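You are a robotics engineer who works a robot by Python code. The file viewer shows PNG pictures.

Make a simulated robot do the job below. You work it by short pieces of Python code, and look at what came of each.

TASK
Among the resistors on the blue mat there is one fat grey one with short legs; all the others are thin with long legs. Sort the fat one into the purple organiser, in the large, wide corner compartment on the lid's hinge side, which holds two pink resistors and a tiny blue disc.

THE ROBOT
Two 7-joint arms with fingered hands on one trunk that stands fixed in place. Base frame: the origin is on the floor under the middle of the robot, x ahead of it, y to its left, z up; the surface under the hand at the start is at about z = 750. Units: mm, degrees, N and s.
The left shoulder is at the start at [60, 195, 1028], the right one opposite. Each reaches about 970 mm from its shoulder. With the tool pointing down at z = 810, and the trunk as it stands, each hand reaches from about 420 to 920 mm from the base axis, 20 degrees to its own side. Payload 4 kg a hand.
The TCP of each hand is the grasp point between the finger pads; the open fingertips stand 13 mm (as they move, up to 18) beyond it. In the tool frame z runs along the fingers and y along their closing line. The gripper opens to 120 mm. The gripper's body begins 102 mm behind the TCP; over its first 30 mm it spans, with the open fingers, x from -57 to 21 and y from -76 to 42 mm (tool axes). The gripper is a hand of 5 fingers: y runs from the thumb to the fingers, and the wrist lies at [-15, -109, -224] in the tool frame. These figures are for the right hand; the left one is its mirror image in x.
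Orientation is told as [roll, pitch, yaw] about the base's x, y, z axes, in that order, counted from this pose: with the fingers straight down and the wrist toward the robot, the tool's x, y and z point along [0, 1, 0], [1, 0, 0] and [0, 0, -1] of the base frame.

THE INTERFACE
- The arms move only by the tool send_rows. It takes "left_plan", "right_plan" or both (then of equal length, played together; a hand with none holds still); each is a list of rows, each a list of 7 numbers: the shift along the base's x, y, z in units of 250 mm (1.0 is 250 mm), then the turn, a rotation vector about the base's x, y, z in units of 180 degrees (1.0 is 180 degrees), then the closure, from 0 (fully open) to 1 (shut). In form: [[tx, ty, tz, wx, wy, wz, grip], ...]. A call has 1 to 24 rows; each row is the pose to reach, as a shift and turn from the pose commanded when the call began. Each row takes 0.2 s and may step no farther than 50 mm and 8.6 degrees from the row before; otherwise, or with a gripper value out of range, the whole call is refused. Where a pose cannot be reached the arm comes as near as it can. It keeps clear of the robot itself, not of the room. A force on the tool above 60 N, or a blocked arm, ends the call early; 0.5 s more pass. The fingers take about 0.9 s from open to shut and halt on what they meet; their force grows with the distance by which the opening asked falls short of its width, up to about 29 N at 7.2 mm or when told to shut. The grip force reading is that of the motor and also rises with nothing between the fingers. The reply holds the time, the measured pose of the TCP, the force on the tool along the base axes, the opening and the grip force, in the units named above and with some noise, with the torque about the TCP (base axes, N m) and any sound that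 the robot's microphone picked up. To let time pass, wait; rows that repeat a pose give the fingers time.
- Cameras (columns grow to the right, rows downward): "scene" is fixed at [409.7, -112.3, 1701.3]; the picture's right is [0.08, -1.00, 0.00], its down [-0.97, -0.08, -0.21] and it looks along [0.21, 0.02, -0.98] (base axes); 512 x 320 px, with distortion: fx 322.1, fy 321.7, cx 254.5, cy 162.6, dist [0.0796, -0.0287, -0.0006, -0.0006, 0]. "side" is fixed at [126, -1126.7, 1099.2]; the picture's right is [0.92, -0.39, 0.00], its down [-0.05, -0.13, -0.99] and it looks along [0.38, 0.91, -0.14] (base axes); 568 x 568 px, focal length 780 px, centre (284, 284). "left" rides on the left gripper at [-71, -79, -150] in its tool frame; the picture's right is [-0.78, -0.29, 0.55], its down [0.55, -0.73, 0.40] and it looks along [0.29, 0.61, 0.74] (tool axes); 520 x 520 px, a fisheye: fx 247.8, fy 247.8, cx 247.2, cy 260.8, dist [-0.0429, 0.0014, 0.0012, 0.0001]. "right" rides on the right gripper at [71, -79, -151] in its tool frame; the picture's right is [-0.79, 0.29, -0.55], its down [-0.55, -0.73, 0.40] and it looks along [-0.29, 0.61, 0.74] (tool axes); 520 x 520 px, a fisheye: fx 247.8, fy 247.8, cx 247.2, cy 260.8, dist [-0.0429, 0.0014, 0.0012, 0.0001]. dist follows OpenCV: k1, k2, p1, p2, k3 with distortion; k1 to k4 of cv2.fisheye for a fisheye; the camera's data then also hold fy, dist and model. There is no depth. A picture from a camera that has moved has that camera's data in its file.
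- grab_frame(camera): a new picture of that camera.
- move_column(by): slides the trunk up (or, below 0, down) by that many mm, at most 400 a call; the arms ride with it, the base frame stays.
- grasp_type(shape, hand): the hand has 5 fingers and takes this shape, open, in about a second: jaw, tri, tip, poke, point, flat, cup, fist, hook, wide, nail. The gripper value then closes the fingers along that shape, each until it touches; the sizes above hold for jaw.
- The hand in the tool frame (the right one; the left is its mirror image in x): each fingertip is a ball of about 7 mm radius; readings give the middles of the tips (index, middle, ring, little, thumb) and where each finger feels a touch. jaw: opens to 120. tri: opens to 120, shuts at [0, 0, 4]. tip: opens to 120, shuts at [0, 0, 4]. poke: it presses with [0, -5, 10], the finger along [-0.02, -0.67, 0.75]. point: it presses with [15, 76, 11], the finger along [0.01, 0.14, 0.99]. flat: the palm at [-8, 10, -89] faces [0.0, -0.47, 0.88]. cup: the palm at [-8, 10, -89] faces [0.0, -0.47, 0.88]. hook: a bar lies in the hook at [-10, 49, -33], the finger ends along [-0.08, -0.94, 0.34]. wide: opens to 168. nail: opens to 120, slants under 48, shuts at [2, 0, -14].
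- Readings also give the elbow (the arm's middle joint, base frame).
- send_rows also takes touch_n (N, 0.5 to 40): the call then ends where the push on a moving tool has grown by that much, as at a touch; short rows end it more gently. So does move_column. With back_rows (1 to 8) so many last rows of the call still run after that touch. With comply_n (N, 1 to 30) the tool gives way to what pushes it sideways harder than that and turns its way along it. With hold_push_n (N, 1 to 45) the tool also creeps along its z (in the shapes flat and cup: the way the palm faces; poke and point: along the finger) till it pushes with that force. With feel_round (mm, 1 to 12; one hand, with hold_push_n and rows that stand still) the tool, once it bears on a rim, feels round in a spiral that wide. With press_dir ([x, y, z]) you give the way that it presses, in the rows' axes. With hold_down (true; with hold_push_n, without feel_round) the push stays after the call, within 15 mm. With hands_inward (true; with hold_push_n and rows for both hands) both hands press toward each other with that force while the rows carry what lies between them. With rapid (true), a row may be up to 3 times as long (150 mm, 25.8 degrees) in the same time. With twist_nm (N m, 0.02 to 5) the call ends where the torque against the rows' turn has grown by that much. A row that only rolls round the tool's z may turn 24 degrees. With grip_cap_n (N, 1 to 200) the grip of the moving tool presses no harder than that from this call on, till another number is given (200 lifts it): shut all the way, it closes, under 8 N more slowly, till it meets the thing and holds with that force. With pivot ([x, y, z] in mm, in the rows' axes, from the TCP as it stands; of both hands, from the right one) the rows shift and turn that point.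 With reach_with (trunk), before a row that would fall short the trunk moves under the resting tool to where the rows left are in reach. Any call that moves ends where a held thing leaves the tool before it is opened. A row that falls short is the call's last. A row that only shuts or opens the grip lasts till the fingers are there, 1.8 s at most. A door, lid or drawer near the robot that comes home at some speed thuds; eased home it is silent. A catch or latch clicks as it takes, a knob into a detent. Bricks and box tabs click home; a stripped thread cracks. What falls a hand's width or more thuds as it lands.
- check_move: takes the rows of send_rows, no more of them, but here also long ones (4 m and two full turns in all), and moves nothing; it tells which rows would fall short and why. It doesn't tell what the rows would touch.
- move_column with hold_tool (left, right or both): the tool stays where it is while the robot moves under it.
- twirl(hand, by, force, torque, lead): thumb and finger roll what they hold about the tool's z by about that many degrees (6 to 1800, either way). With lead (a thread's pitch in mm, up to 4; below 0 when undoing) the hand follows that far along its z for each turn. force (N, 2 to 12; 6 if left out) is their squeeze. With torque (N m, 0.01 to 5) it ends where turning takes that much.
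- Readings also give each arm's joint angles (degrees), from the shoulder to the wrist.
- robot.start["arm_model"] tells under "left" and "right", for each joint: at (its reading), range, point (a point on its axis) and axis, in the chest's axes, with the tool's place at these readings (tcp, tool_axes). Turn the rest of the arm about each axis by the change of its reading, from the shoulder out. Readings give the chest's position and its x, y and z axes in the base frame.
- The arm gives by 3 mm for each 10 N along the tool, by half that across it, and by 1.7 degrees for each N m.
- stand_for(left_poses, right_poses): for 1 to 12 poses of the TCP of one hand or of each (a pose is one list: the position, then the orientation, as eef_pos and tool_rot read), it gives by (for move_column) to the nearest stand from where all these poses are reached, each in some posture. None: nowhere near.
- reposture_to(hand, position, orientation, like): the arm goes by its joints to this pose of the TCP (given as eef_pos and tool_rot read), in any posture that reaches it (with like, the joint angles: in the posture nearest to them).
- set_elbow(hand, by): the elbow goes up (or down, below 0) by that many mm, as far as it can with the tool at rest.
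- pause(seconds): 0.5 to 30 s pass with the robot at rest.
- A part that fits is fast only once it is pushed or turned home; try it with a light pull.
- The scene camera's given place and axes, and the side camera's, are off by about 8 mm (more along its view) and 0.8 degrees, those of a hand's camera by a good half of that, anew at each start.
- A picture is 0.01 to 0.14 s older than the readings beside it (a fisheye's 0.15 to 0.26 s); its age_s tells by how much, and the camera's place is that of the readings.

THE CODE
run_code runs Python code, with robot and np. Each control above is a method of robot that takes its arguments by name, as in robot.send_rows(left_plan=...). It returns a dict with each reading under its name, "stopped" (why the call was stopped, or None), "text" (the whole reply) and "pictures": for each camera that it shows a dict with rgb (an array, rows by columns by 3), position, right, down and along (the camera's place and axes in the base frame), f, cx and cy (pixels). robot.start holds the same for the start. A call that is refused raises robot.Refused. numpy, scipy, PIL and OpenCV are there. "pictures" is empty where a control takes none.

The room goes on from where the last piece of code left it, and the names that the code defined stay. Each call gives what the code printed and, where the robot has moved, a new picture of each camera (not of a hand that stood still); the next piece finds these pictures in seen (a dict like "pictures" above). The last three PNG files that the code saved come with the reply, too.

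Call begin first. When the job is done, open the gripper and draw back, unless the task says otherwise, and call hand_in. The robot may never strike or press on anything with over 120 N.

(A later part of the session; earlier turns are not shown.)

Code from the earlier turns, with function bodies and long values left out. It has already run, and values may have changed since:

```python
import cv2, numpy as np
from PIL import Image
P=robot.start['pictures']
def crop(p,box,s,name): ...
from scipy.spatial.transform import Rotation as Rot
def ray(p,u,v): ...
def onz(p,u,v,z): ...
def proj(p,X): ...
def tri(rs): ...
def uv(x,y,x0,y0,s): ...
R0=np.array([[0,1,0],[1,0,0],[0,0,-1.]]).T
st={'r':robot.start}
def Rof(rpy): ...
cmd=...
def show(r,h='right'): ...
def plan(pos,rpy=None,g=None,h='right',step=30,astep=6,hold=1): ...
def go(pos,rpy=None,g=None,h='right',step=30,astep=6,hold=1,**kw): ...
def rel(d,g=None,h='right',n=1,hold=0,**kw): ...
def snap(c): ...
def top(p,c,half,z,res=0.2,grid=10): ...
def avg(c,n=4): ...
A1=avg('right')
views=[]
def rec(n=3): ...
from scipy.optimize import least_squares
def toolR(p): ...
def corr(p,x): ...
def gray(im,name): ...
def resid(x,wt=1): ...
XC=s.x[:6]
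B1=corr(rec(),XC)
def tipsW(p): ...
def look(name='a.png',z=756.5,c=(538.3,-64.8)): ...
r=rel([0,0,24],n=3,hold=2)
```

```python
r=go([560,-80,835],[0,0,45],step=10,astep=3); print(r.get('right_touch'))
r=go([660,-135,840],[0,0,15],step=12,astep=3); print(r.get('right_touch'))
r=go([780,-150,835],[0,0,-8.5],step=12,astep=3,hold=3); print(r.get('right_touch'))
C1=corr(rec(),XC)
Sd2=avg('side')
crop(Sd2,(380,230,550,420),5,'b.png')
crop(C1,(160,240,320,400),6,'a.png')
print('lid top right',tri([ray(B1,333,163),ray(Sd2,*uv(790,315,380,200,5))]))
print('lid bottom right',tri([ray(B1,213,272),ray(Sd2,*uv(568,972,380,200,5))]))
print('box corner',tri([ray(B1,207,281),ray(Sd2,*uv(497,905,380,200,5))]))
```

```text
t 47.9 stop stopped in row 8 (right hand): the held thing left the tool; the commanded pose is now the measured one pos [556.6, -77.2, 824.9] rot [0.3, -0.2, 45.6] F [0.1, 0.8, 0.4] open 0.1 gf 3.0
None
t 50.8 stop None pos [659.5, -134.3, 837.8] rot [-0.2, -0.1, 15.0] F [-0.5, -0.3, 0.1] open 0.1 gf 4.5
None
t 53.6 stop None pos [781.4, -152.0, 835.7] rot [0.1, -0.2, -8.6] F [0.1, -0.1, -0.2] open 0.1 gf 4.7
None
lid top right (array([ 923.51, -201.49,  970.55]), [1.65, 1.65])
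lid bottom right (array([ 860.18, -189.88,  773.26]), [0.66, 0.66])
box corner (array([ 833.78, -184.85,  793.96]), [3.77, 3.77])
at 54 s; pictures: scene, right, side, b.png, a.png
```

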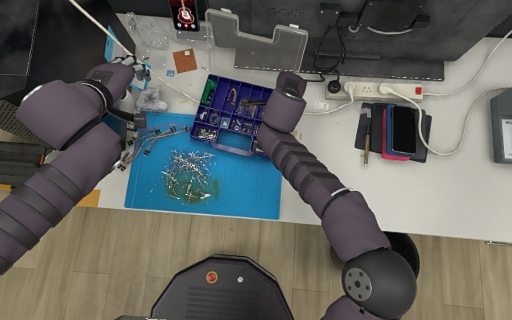

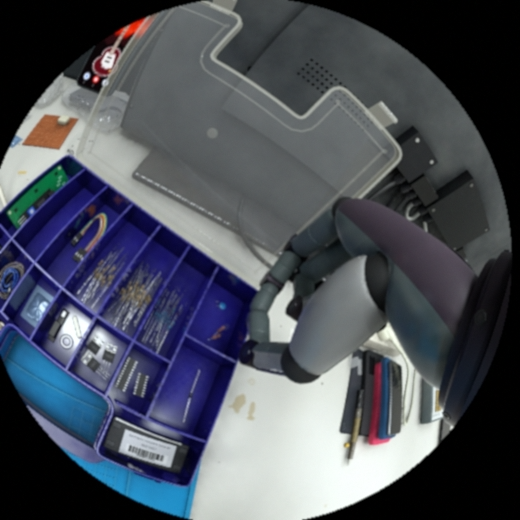

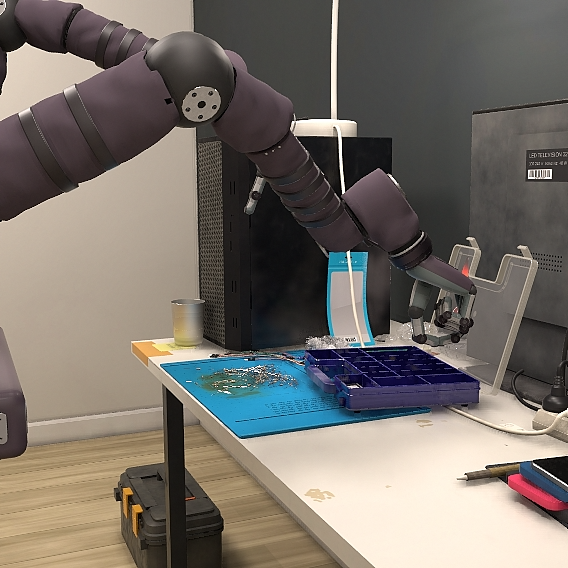

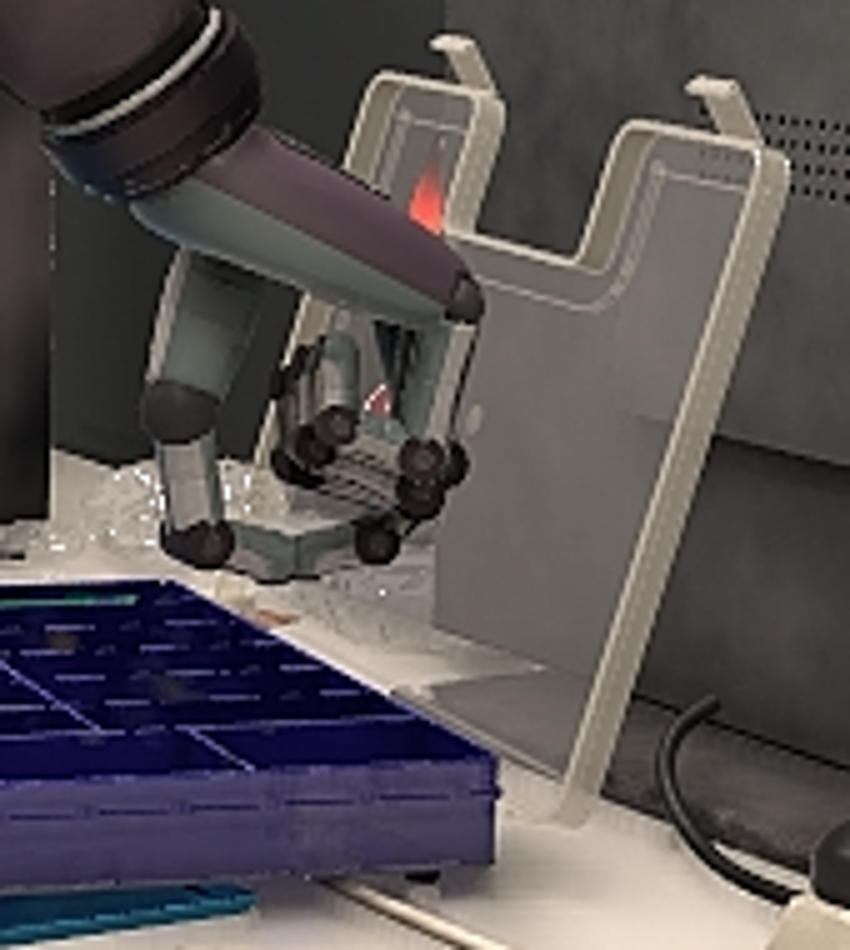

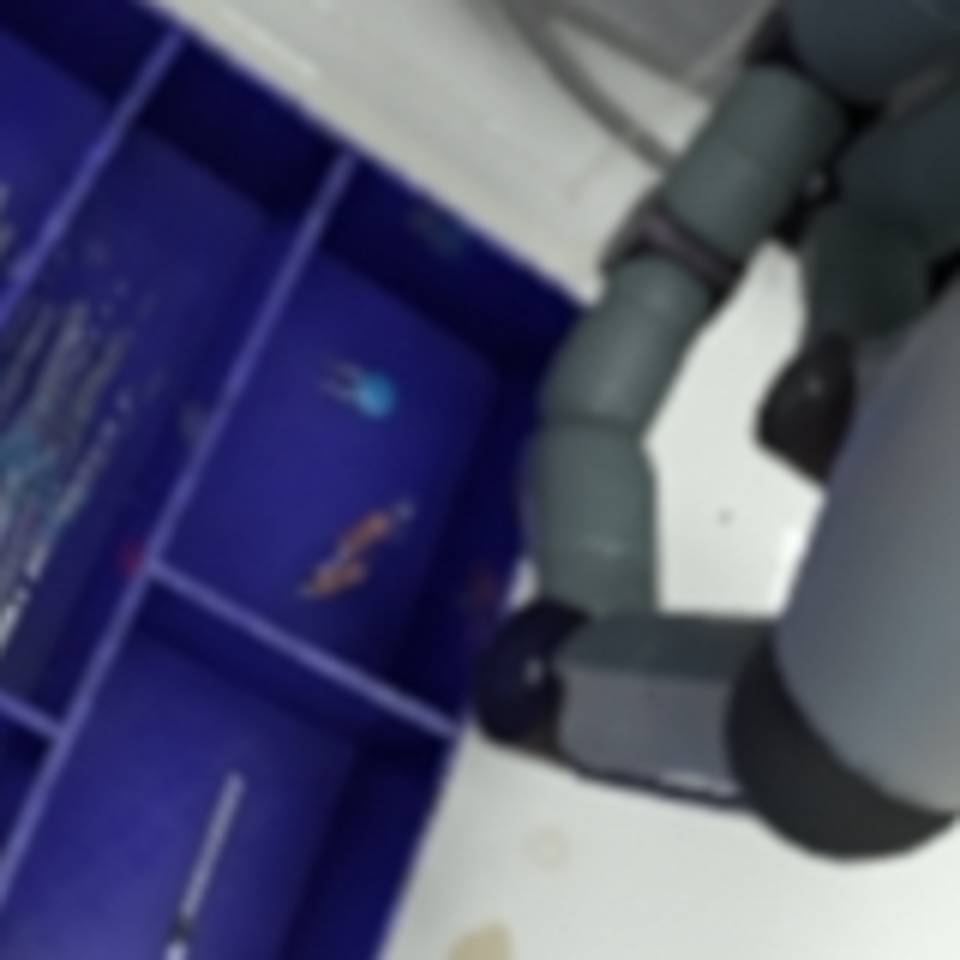

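```python
Sc=avg('scene')
crop(Sc,(150,130,310,230),6,'a.png')
crop(Sd2,(150,340,450,450),4,'b.png')
```

```text
at 54 s; pictures: a.png, b.png
```

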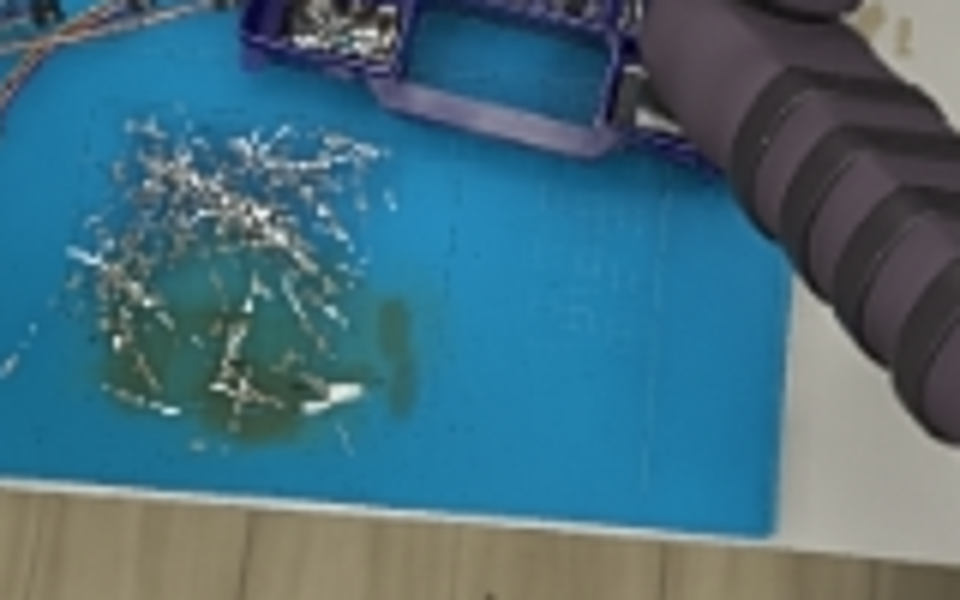

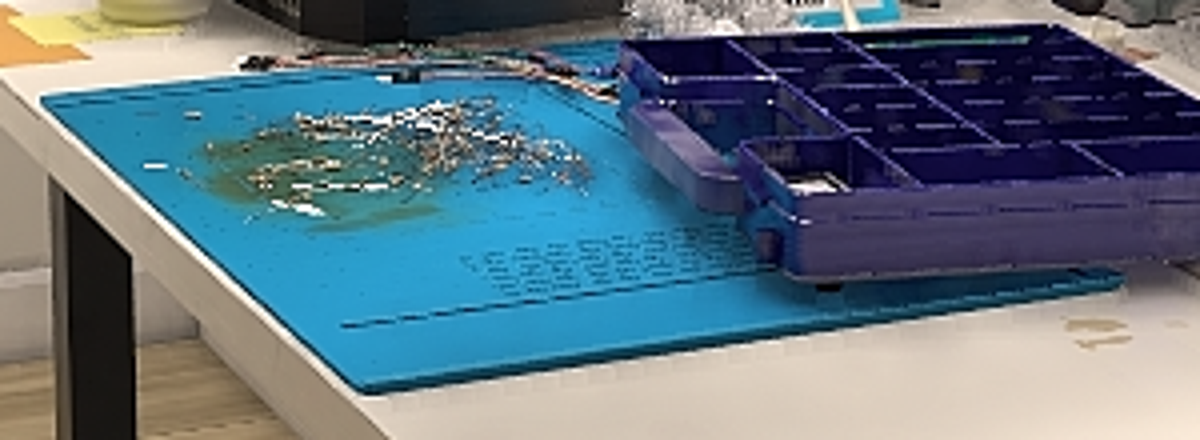

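```python
a=P['scene']['rgb'].astype(np.float32);b=Sc['rgb'].astype(np.float32)
b2=b*a[215:250,100:200].mean((0,1))/b[215:250,100:200].mean((0,1))
d=np.clip(128+3*(b2-a),0,255).astype(np.uint8)
Image.fromarray(d).resize((1536,960),Image.BICUBIC).save('a.png')
im=np.hstack([P['scene']['rgb'][200:280,180:290],Sc['rgb'][200:280,180:290]])
Image.fromarray(im).resize((220*7,80*7),Image.BICUBIC).save('b.png')
print(onz(Sc,231.5,229.5,0))
```

```text
[417.09   7.08   0.  ]
at 54 s; pictures: a.png, b.png
```

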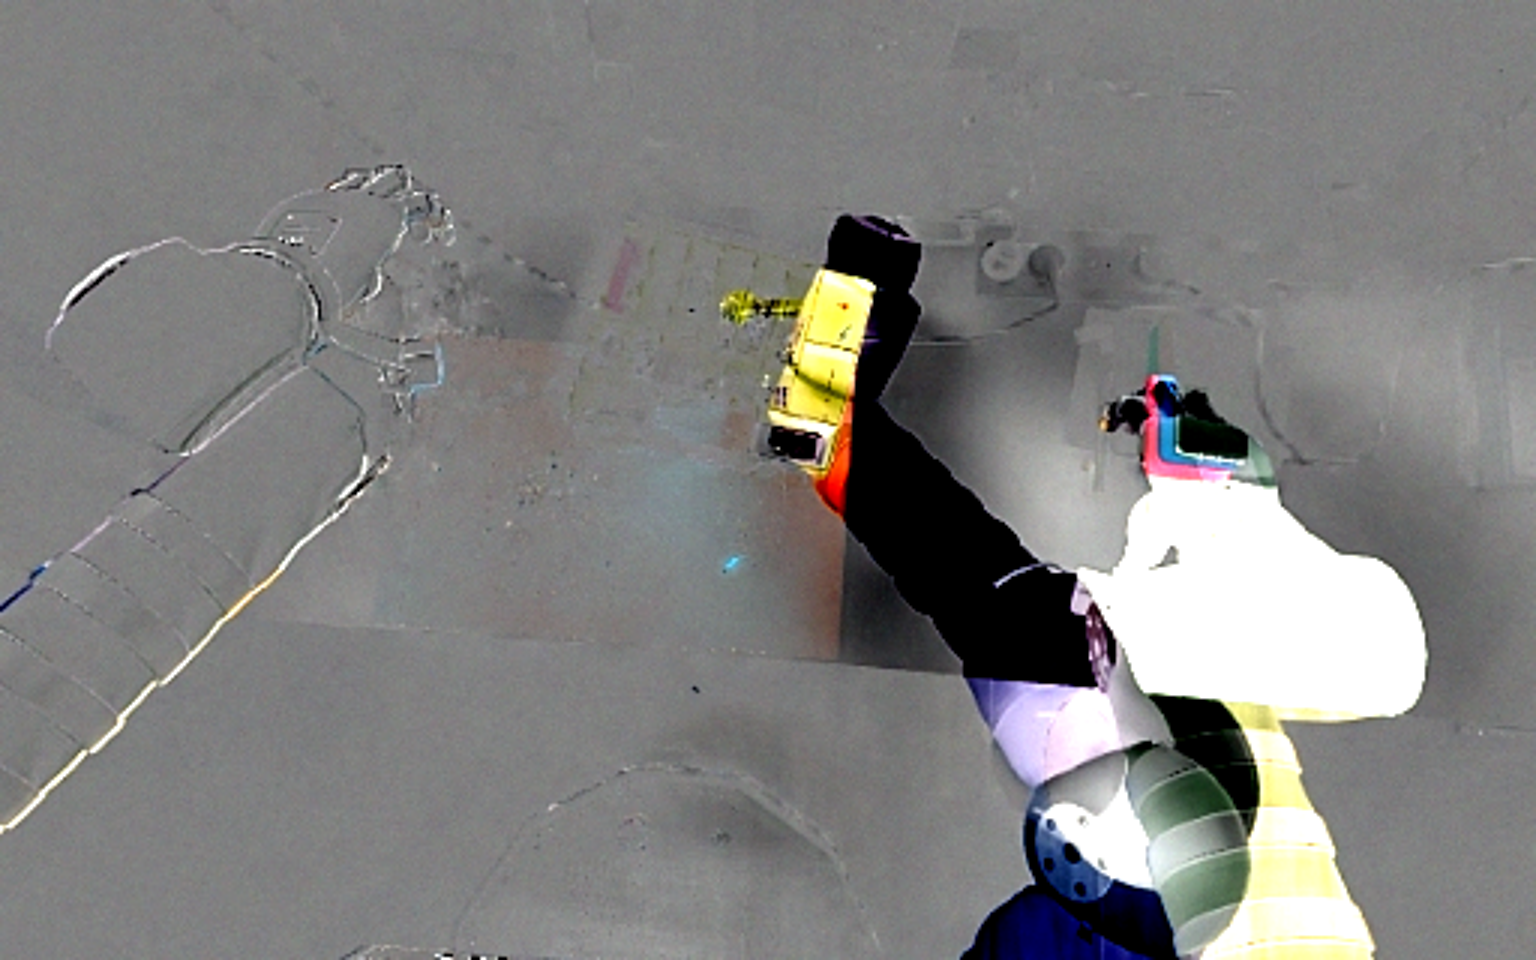

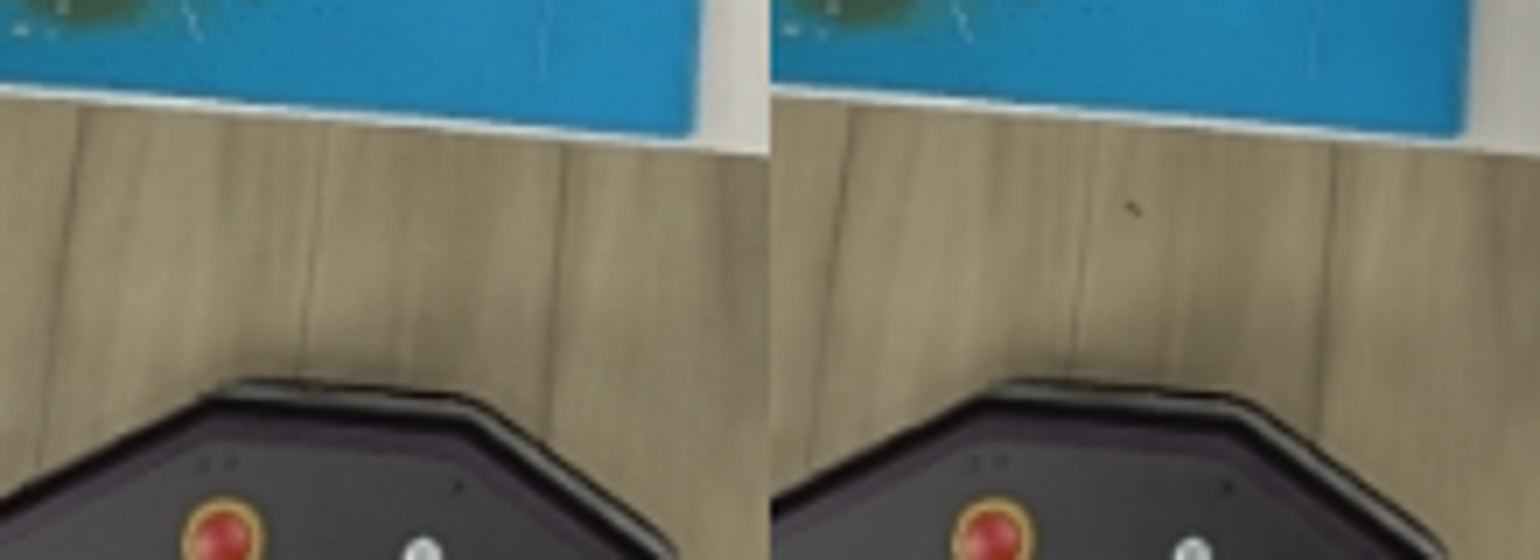

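```python
print(st['r']['right_fingertips'])
go([700,-150,900],[0,0,10])
go([480,-140,900],[0,0,45],hold=3)
F1=corr(rec(6),XC)
Image.fromarray(top(F1,(380,7),200,2,0.5,50)).save('a.png')
for h,yaw in (('left',-50),('left',-90),('left',-20),('right',130),('right',90),('right',50)):
    try:
        r=robot.stand_for(**{h+'_poses':[[417,7,-6,0,0,yaw],[417,7,60,0,0,yaw]]});print(h,yaw,r['text'])
    except Exception as e: print(h,yaw,e)
```

```text
[[3.0, 2.2, -14.6], [-8.0, -5.9, -67.6], [-23.3, -6.3, -75.6], [-37.8, -7.5, -82.4], [2.5, -9.4, -15.0]]
t 55.5 stop None pos [699.0, -148.7, 899.9] rot [-0.3, 0.1, 10.1] F [0.0, 0.6, -0.6] open 0.1 gf 5.4
t 57.8 stop None pos [479.1, -140.0, 898.4] rot [0.0, 0.3, 44.9] F [0.0, 0.2, 0.2] open 0.1 gf 5.3
left -50 by: None
left -90 by: -400.0
left -20 by: None
right 130 by: -400.0
right 90 by: -400.0
right 50 by: None
at 58 s; pictures: scene, right, side, a.png
```

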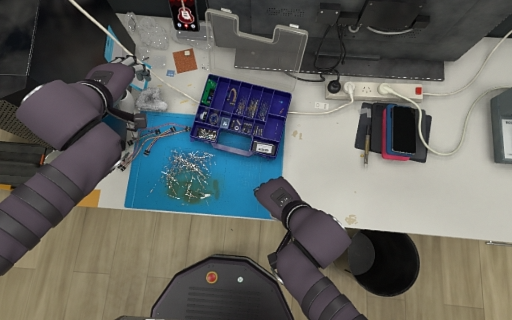

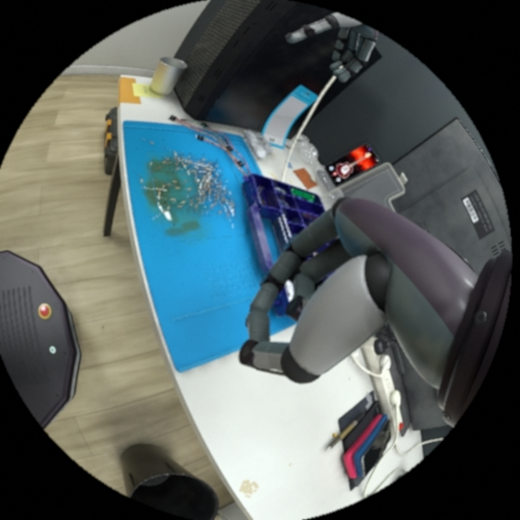

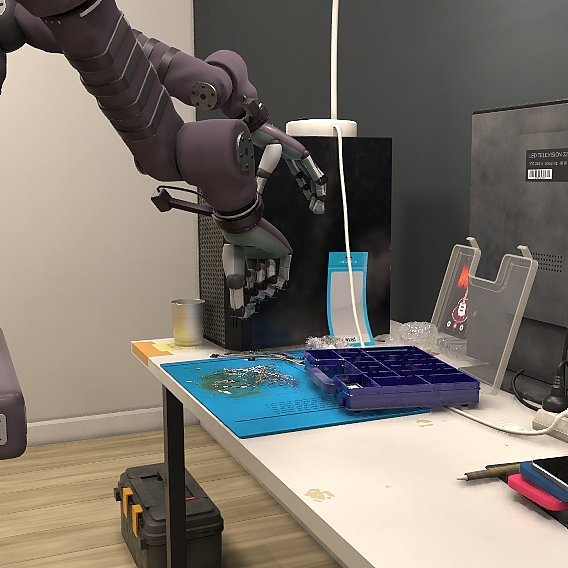

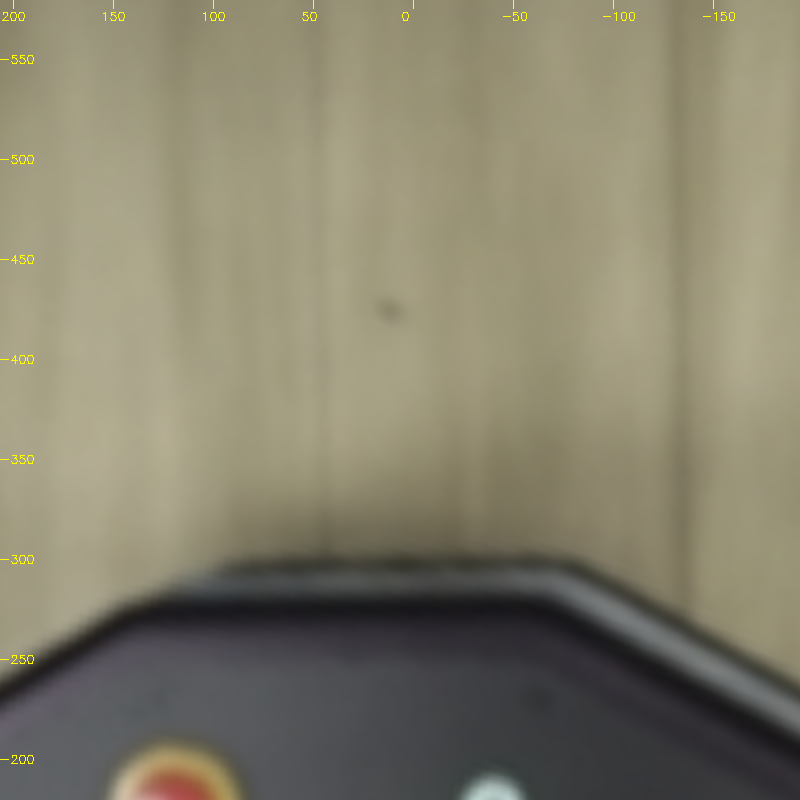

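```python
for h,yaws in (('left',range(-180,1,15)),('right',range(0,181,15))):
    out=[]
    for yaw in yaws:
        r=robot.stand_for(**{h+'_poses':[[424,11,-6,0,0,yaw],[424,11,60,0,0,yaw]]});out.append((yaw,r['text'].replace('by: ','')))
    print(h,out)
A1c=corr(A1,XC)
print('estop',tri([ray(F1,44.5,311),ray(A1c,54,420),ray(Sc,211.5,277.5),ray(corr(views[-1],XC),26,335)]))
print('white btn',tri([ray(F1,52.5,349.5),ray(A1c,89,441),ray(Sc,240.5,279.5),ray(corr(views[-1],XC),37.5,377)]))
print('speck',tri([ray(F1,*proj(F1,[424,11,2])[0]),ray(Sc,231.5,229.5)]))
Image.fromarray(np.hstack([top(F1,(200,0),350,200,1,50),top(Sc,(200,0),350,200,1,50)])).save('a.png')
```

```text
left [(-180, '-400.0'), (-165, '-400.0'), (-150, '-400.0'), (-135, '-400.0'), (-120, '-400.0'), (-105, '-400.0'), (-90, '-400.0'), (-75, '-400.0'), (-60, 'None'), (-45, 'None'), (-30, 'None'), (-15, 'None'), (0, 'None')]
right [(0, 'None'), (15, 'None'), (30, 'None'), (45, 'None'), (60, 'None'), (75, '-400.0'), (90, '-400.0'), (105, '-400.0'), (120, '-400.0'), (135, '-400.0'), (150, '-400.0'), (165, '-400.0'), (180, '-400.0')]
estop (array([223.4 ,  18.97, 365.43]), [20.77, 34.2, 22.56, 71.49])
white btn (array([233.71, -88.58, 402.24]), [18.81, 41.17, 15.21, 70.01])
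speck (array([418.2 ,   0.52,  79.36]), [1.76, 1.76])
at 58 s; pictures: scene, side, a.png
```

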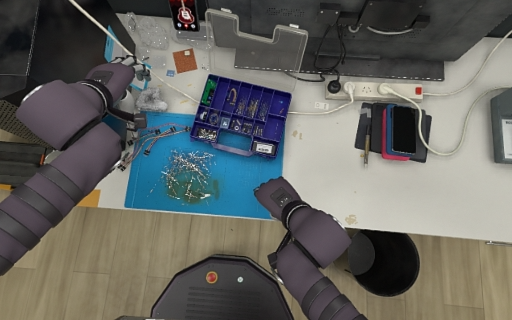

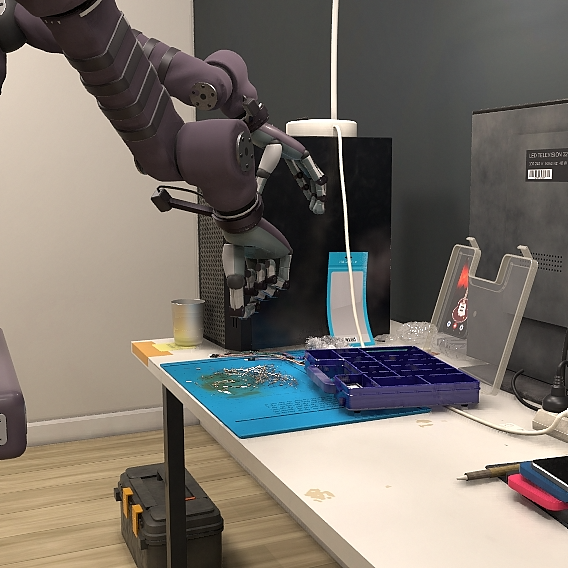

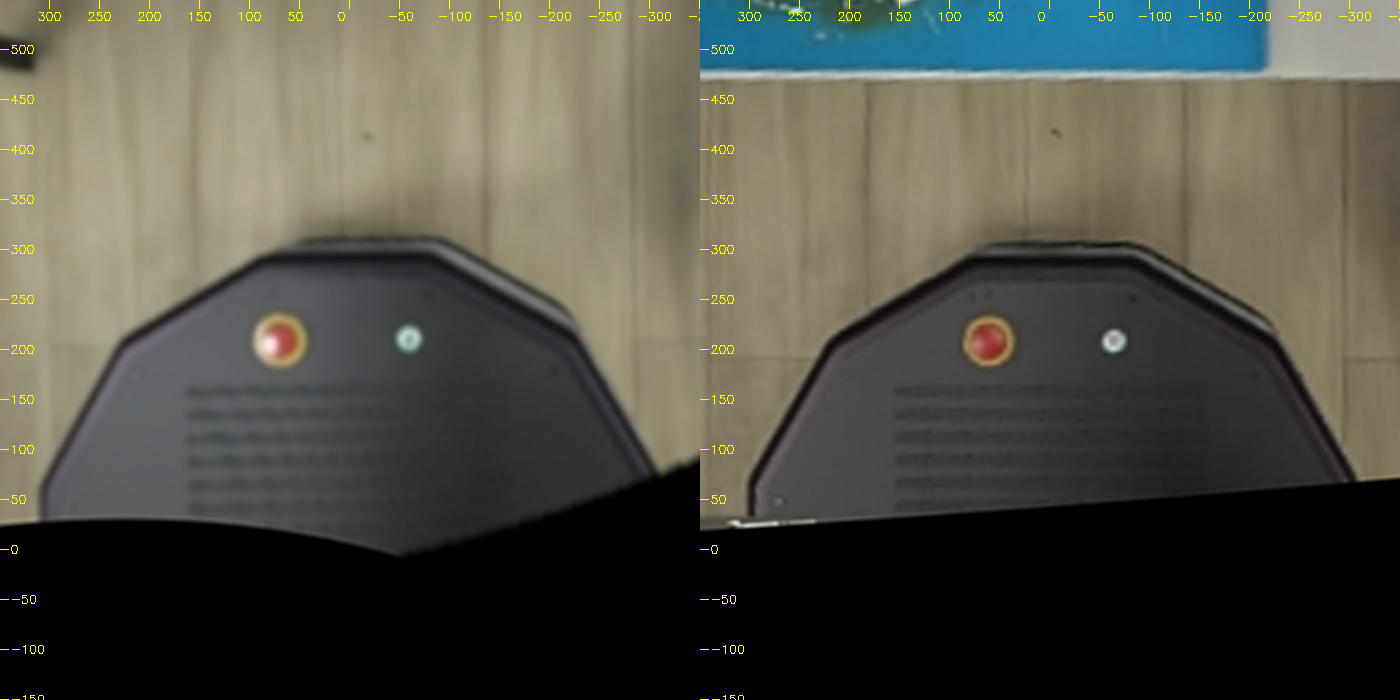

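```python
def goc(pos,rpy=None,g=None,h='right',**kw):
    rows=plan(pos,rpy,g,h,kw.get('step',30),kw.get('astep',6))[0]
    c=robot.check_move(**{h+'_plan':rows})['text']
    if not c.startswith('every'):
        print(c);raise RuntimeError('short')
    r=go(pos,rpy,g,h,**kw)
    if r['stopped']: raise RuntimeError(r['stopped'])
    return r
goc([480,-400,980],[0,0,0],g=0.9)
goc([330,-700,1020],[0,0,-23])
print(st['r']['right_joint angles'],st['r']['right_elbow'])
goc([235,-860,1030],[0,0,-23],hold=3)
print(st['r']['right_joint angles'],st['r']['right_elbow'])
```

```text
t 61.6 stop None pos [480.2, -399.1, 981.5] rot [0.0, -0.1, 0.3] F [-0.4, 0.2, -0.1] open 12.9 gf 0.0
t 64.7 stop None pos [329.8, -699.5, 1019.0] rot [0.0, 0.1, -22.9] F [-0.1, -0.4, 0.0] open 12.9 gf 0.1
[126.0, 58.4, 122.0, 103.8, -77.2, 68.6, 11.1] [-85.1, -499.6, 1132.0]
t 66.7 stop None pos [235.9, -863.0, 1029.0] rot [0.0, 0.0, -22.9] F [0.0, -0.4, 0.2] open 12.9 gf 0.0
[113.5, 58.0, 118.4, 61.0, -73.4, 79.6, -21.8] [-21.4, -524.1, 1125.2]
at 67 s; pictures: scene, right, side
```

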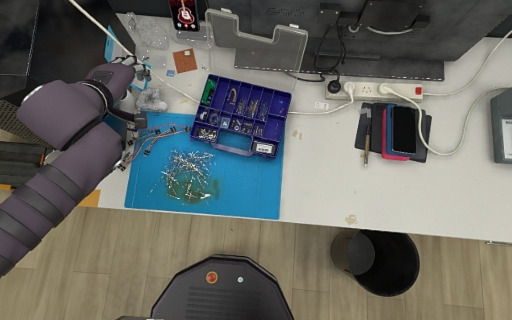

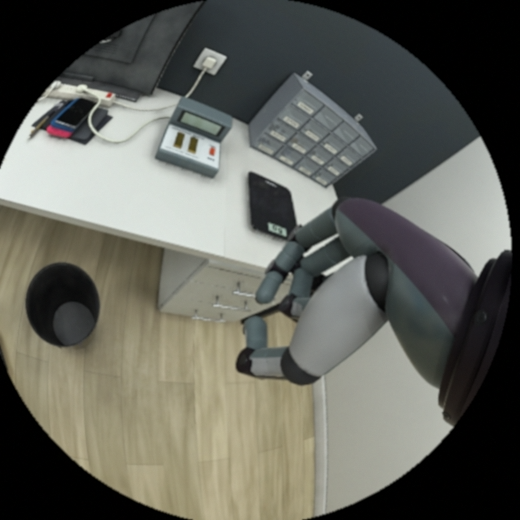

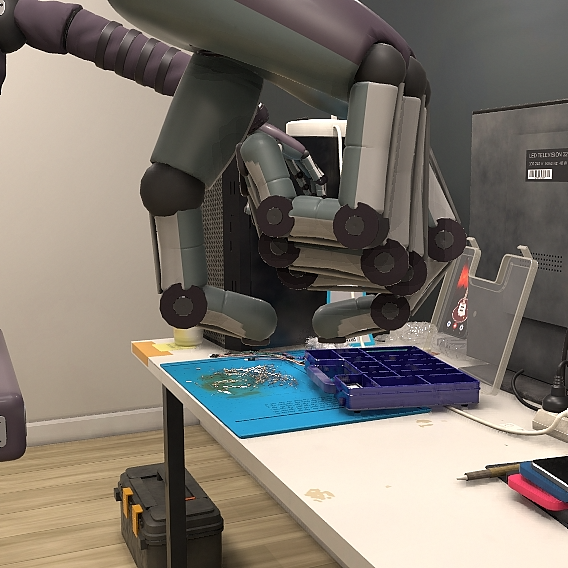

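```python
goc([228,-885,1088],[0,0,-23],hold=3)
def tipview(n=2):
    p=avg('side',n);r=robot.pause(seconds=0.5);st['r']=r
    T=Rof(r['right_tool_rot']).as_matrix()@R0
    u,v=proj(p,np.array(r['right_eef_pos'])+T@np.array([0,0,-14]))[0]
    print(r['right_opening'],r['right_grip_force'],r['right_fingertips'][0],r['right_fingertips'][4],r.get('right_touch'))
    u=int(u)+8;v=int(v)-8
    return cv2.resize(p['rgb'][v-50:v+50,u-90:u+90],None,fx=4,fy=4,interpolation=cv2.INTER_CUBIC)
ims=[tipview()]
rel([0,0,0],g=0.965,n=4);ims.append(tipview())
rel([0,0,0],g=1.0,n=4,grip_cap_n=5);ims.append(tipview())
rel([0,0,0],g=1.0,n=4,grip_cap_n=15);ims.append(tipview())
Image.fromarray(np.vstack([np.hstack(ims[:2]),np.hstack(ims[2:])])).save('a.png')
```

```text
t 68.0 stop None pos [227.7, -884.2, 1089.9] rot [0.1, 0.0, -23.0] F [-0.2, 0.1, -0.7] open 12.9 gf 0.1
12.9 0.0 [1.4, 13.1, -13.2] [2.3, -14.0, -14.5] None
t 70.5 stop None pos [228.1, -884.1, 1089.9] rot [-0.1, -0.1, -22.9] F [1.2, 0.7, -0.9] open 5.4 gf 0.1
5.2 0.0 [1.9, 10.1, -13.1] [2.6, -9.5, -14.9] None
t 72.7 stop None pos [228.1, -884.1, 1089.9] rot [-0.1, -0.1, -22.9] F [-0.1, 0.1, -0.3] open 0.0 gf 4.9
0.0 4.9 [2.8, 3.6, -12.9] [2.1, -7.2, -14.6] None
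t 74.1 stop None pos [228.1, -884.1, 1089.9] rot [-0.1, -0.1, -22.9] F [0.3, -1.0, 0.6] open 0.0 gf 14.7
0.0 15.1 [4.0, 2.4, -14.3] [1.8, -6.0, -14.9] None
at 75 s; pictures: scene, right, side, a.png
```

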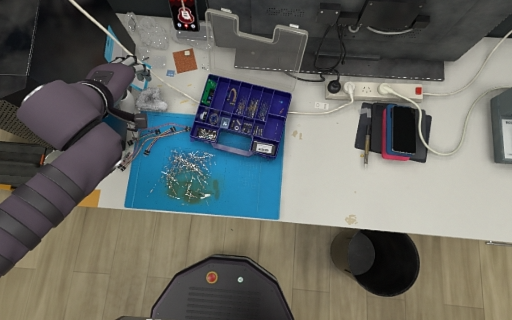

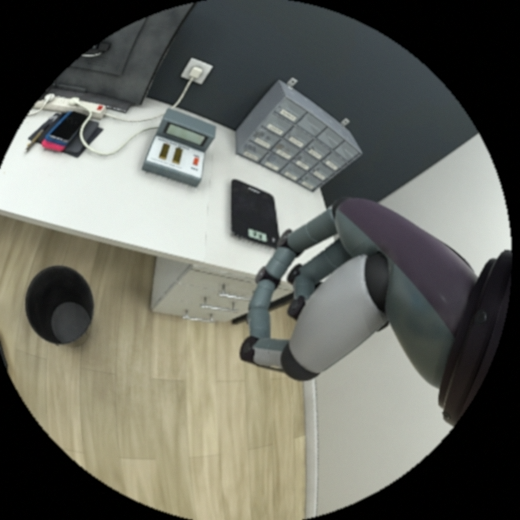

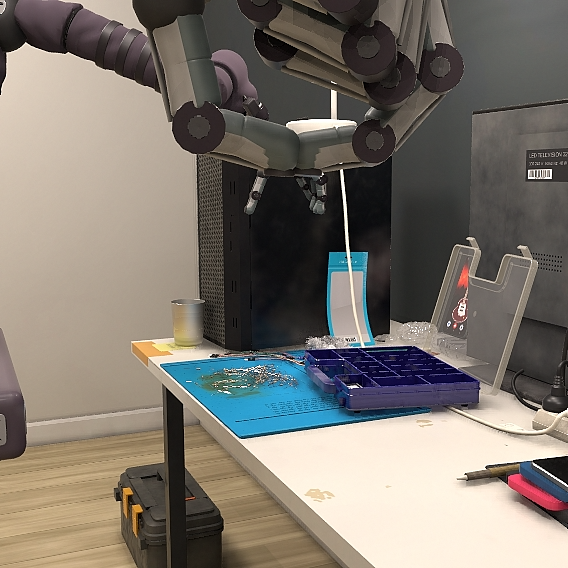

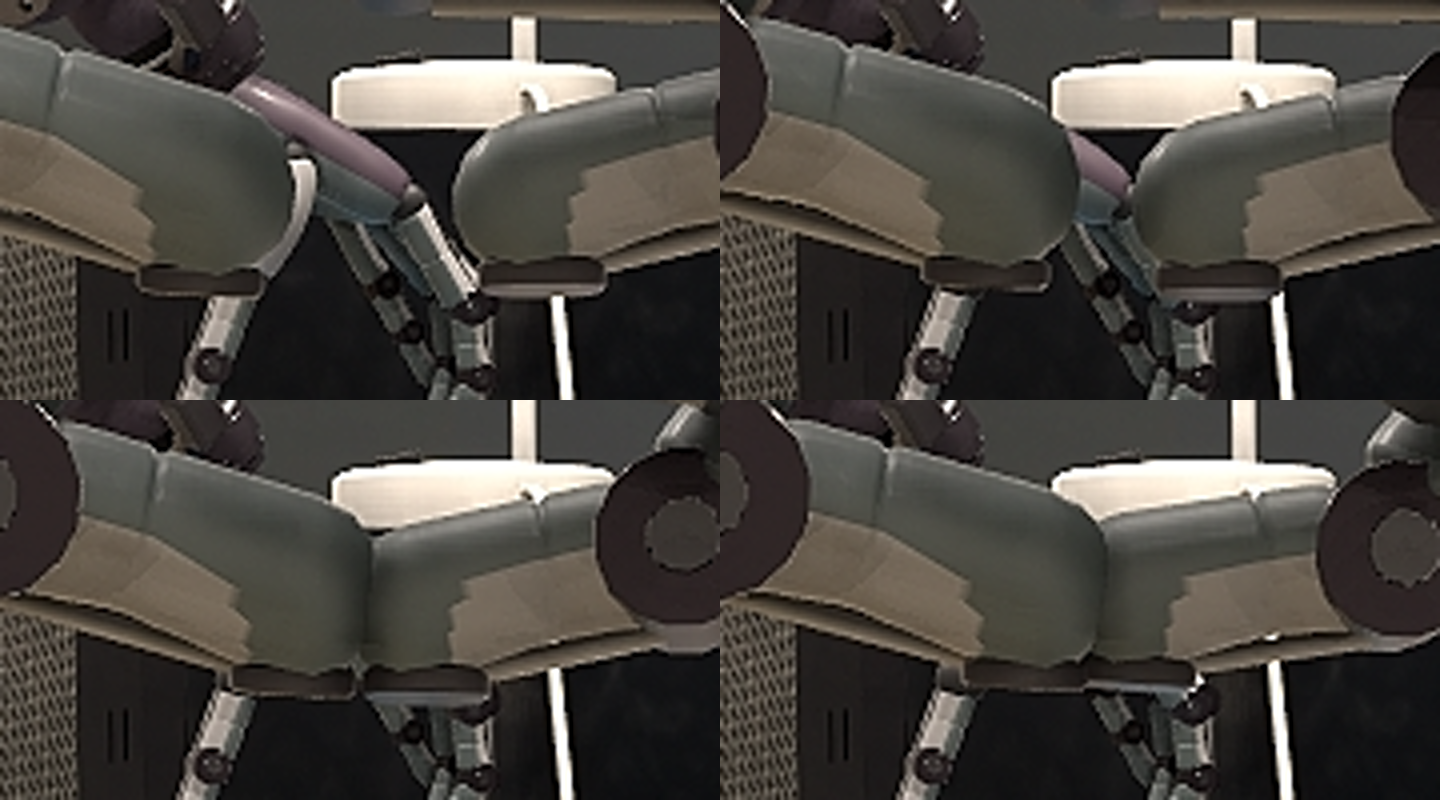

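```python
AM=robot.start['arm_model']
def fk(h,q,cz=1027.0):
    m=AM[h];Rm=np.eye(3);t=np.zeros(3);pts=[]
    for i in range(7):
        p=np.array(m['point'][i]);a=np.array(m['axis'][i]);a=a/np.linalg.norm(a)
        pts.append(Rm@p+t)
        Ri=Rot.from_rotvec(a*np.radians(q[i]-m['at'][i])).as_matrix()
        t=Rm@(p-Ri@p)+t;Rm=Rm@Ri
    off=np.array([1.7,0,cz])
    return Rm@np.array(m['tcp'])+t+off,Rm@np.array(m['tool_axes']).T,np.array(pts)+off
r=st['r'];print(fk('right',r['right_joint angles'],r['chest position'][2])[0],r['right_eef_pos'],r['right_elbow'],fk('right',r['right_joint angles'],r['chest position'][2])[2][3])
def ik(h,pos,rpy,cz,q0,w=0.02):
    Rt=Rof(rpy).as_matrix()@R0;lo,hi=np.array(AM[h]['range']).T
    def f(q):
        p,Rm,_=fk(h,q,cz)
        return np.r_[p-pos,Rot.from_matrix(Rm@Rt.T).as_rotvec(degrees=True)*4,w*(q-q0)]
    s=least_squares(f,np.clip(q0,lo+3,hi-3),bounds=(lo+2,hi-2))
    return s.x,np.linalg.norm(s.fun[:6])
rng=np.random.default_rng(0)
lo,hi=np.array(AM['right']['range']).T
for cz in (627,):
    sols=[]
    for k in range(40):
        q,e=ik('right',np.array([424,11,-6.]),[0,0,135],cz,rng.uniform(lo,hi))
        if e<3: sols.append(q)
    for q in sorted(sols,key=lambda q:q[0]): print(cz,q.round(0),fk('right',q,cz)[2][3].round(0))
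print('bin',onz(Sc,*(358,252),0),[onz(P['scene'],u,v,300).round(0) for u,v in((352,265),(420,262),(385,297))])
crop(P['scene'],(300,200,450,320),6,'a.png')
crop(snap('scene'),(300,200,450,320),6,'b.png')
```

```text
[ 226.79 -881.8  1091.27] [228.1, -884.1, 1089.9] [58.9, -525.7, 1167.9] [  58.51 -521.77 1166.24]
627 [ -16.  102.  -14.   62.   39.   46. -149.] [386. -78. 551.]
627 [ -15.  102.  -13.   62.   38.   46. -149.] [387. -81. 552.]
627 [ -15.  100.  -25.   81. -119.  -44.    3.] [393. -93. 564.]
627 [  -5.   98.  -15.   78. -139.  -38.   13.] [ 403. -147.  555.]
627 [  -4.   99.    4.   68.    8.   38. -134.] [ 401. -140.  551.]
627 [  -4.   99.    4.   68.    8.   38. -134.] [ 401. -140.  550.]
627 [   1.   98.  -10.   76. -152.  -36.   21.] [ 404. -175.  545.]
627 [   1.   98.   10.   71.   -5.   36. -126.] [ 403. -164.  546.]
627 [   5.   98.   -5.   74. -162.  -36.   27.] [ 402. -194.  535.]
627 [   8.   98.   18.   75.  -24.   36. -114.] [ 401. -201.  533.]
627 [  10.   99.   20.   76.  -28.   36. -112.] [ 400. -208.  529.]
627 [  15.  100.   25.   78.  -41.   38. -104.] [ 394. -233.  515.]
627 [ 19. 103.  13.  65. 158. -41.  51.] [ 380. -253.  487.]
627 [ 21. 102.  30.  80. -52.  41. -98.] [ 383. -256.  496.]
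627 [ 21. 102.  31.  80. -53.  41. -97.] [ 382. -258.  495.]
627 [ 26. 104.  35.  81. -63.  45. -93.] [ 369. -276.  475.]
627 [ 35. 113.  40.  59. 117. -56.  66.] [ 331. -286.  419.]
627 [ 35. 114.  41.  59. 115. -57.  67.] [ 328. -287.  415.]
627 [ 38. 116.  46.  59. 109. -60.  68.] [ 319. -288.  404.]
627 [ 38. 116.  46.  59. 109. -60.  68.] [ 319. -288.  404.]
627 [ 38. 116.  46.  59. 109. -60.  68.] [ 319. -288.  404.]
627 [ 38. 116.  46.  59. 109. -60.  68.] [ 319. -288.  404.]
627 [ 40. 115.  49.  82. -86.  60. -87.] [ 316. -303.  408.]
bin [ 360.68 -639.66    0.  ] [array([ 316., -522.,  300.]), array([ 353., -795.,  300.]), array([ 206., -653.,  300.])]
at 75 s; pictures: a.png, b.png
```

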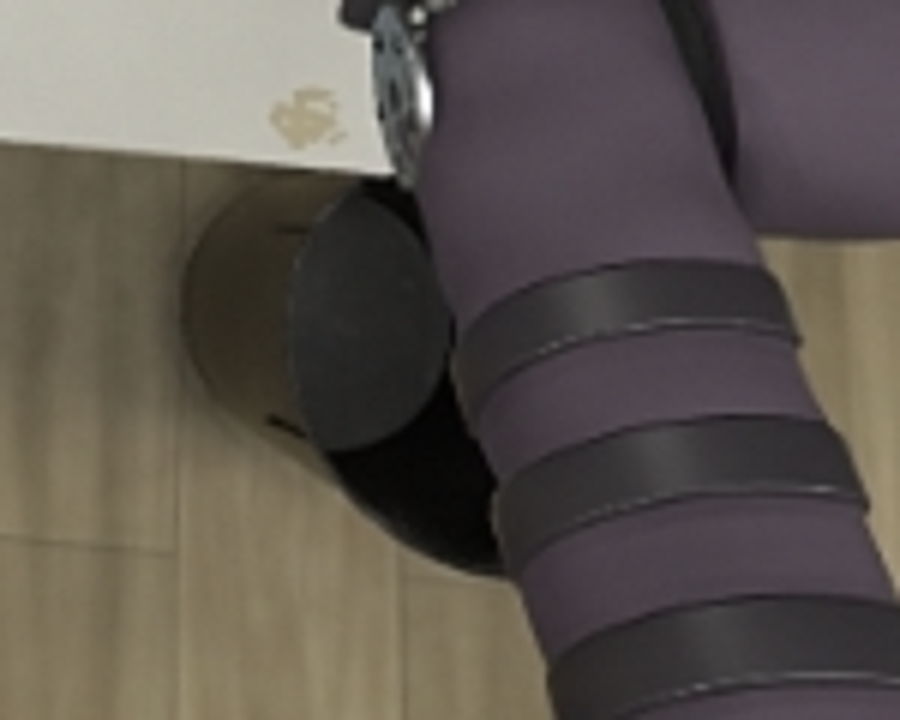

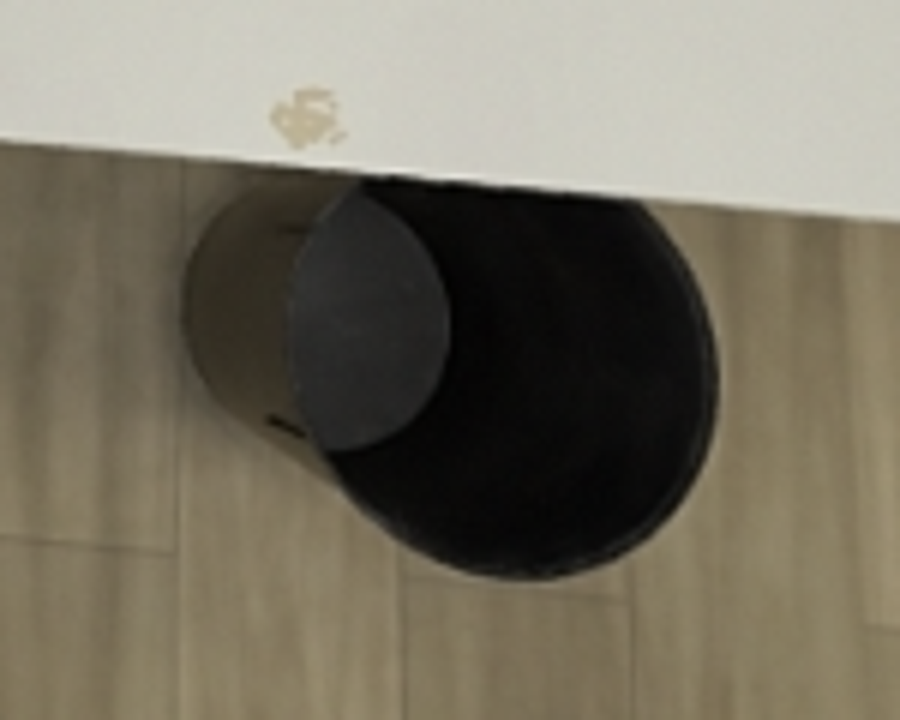

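```python
robot.send_rows(right_plan=[[0,0,0,0,0,0,0.875]]*2,grip_cap_n=5);cmd['right'][2]=0.875
goc([330,-650,1020],[0,0,0])
goc([520,200,1130],[0,0,0],h='left')
goc([300,450,1100],[0,0,10],h='left')
print(st['r']['left_joint angles'],st['r']['left_elbow'])
def pts(h,q,cz):
    p,Rm,J=fk(h,q,cz);sx=1 if h=='right' else -1
    out=[]
    for a,b,rad in((J[1],J[3],75),(J[3],J[5],65),(J[5],J[6],55)):
        out+=[(a+(b-a)*s,rad) for s in np.linspace(0,1,7)]
    for v,rad in(([71,-79,-151],30),([-15,-20,-120],50),([-15,45,-90],45),([0,-45,-50],25),([0,0,-14],10),([-15,40,-50],35)):
        out.append((p+Rm@(np.array(v)*[sx,1,1]),rad))
    return out
def clear(h,q,cz):
    dt=db=1e9
    for X,rad in pts(h,q,cz):
        dt=min(dt,np.hypot(max(450-X[0],0),max(700-X[2],X[2]-755,0))-rad)
        db=min(db,np.hypot(max(np.hypot(X[0],X[1])-318,0),max(X[2]-270,0))-rad)
    return round(dt),round(db)
path=[([320,-150,780],90,1027),([320,-150,580],90,827),([320,-150,380],90,627),([320,-150,340],90,587),([380,-100,270],95,587),([424,-50,180],110,587),([424,11,80],135,587),([424,11,-6],135,587)]
for q0 in([11,36,7,115,-150,-28,67],[30,60,30,120,30,30,-110]):
    q=np.array(q0,float)
    for pos,yaw,cz in path:
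        q,e=ik('right',np.array(pos,float),[0,0,yaw],cz,q);print(pos,yaw,cz,q.round(0),round(e,1),fk('right',q,cz)[2][3].round(0),clear('right',q,cz))
    print()
```

```text
t 78.3 stop None pos [330.5, -648.4, 1020.8] rot [0.2, 0.0, -0.2] F [0.9, 0.2, 0.7] open 14.7 gf 0.1
t 80.9 stop None pos [517.3, 200.1, 1127.9] rot [0.2, 0.1, -0.1] F [-0.6, -0.3, -0.1] open 119.6 gf 0.1
t 83.9 stop None pos [299.7, 452.3, 1105.5] rot [-0.3, -0.3, 10.2] F [0.9, 0.5, 0.0] open 119.6 gf 0.0
[-12.7, -45.0, -18.5, 129.1, -38.0, 56.5, 8.7] [-158.4, 346.0, 1270.3]
[320, -150, 780] 90 1027 [  43.   21.   19.  145. -162.  -26.   48.] 17.6 [ 185. -398. 1289.] (91, 515)
[320, -150, 580] 90 827 [  43.   21.   19.  145. -162.  -26.   48.] 17.6 [ 185. -398. 1089.] (35, 316)
[320, -150, 380] 90 627 [  43.   21.   19.  145. -162.  -26.   48.] 17.6 [ 185. -398.  889.] (65, 122)
[320, -150, 340] 90 587 [  43.   21.   19.  145. -162.  -26.   48.] 17.6 [ 185. -398.  849.] (85, 86)
[380, -100, 270] 95 587 [  33.   40.   16.  136. -162.  -14.   48.] 0.0 [ 279. -400.  775.] (62, 58)
[424, -50, 180] 110 587 [  17.   59.    6.  117. -162.  -21.   42.] 0.0 [ 368. -330.  699.] (7, 60)
[424, 11, 80] 135 587 [   1.   79.   -4.   95. -162.  -34.   30.] 0.0 [ 413. -211.  617.] (16, 43)
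[424, 11, -6] 135 587 [   3.   92.   -5.   82. -161.  -34.   27.] 0.0 [ 410. -198.  537.] (93, 43)

[320, -150, 780] 90 1027 [  28.   17.   27.  142.   22.   25. -112.] 0.0 [ 188. -352. 1318.] (102, 515)
[320, -150, 580] 90 827 [  28.   17.   27.  142.   22.   25. -112.] 0.0 [ 188. -352. 1118.] (60, 316)
[320, -150, 380] 90 627 [  28.   17.   27.  142.   22.   25. -112.] 0.0 [ 188. -352.  918.] (81, 119)
[320, -150, 340] 90 587 [  28.   17.   27.  142.   22.   25. -112.] 0.0 [ 188. -352.  878.] (98, 81)
[380, -100, 270] 95 587 [  16.   37.   20.  130.   15.   18. -108.] 0.0 [ 295. -334.  812.] (46, 58)
[424, -50, 180] 110 587 [   8.   58.   16.  112.    5.   23. -110.] 0.0 [ 375. -282.  723.] (0, 60)
[424, 11, 80] 135 587 [   0.   79.   15.   93.   -8.   34. -117.] 0.0 [ 413. -199.  621.] (12, 43)
[424, 11, -6] 135 587 [   3.   92.   14.   80.  -12.   34. -119.] 0.0 [ 411. -188.  540.] (89, 43)
at 84 s; pictures: scene, right, left, side
```

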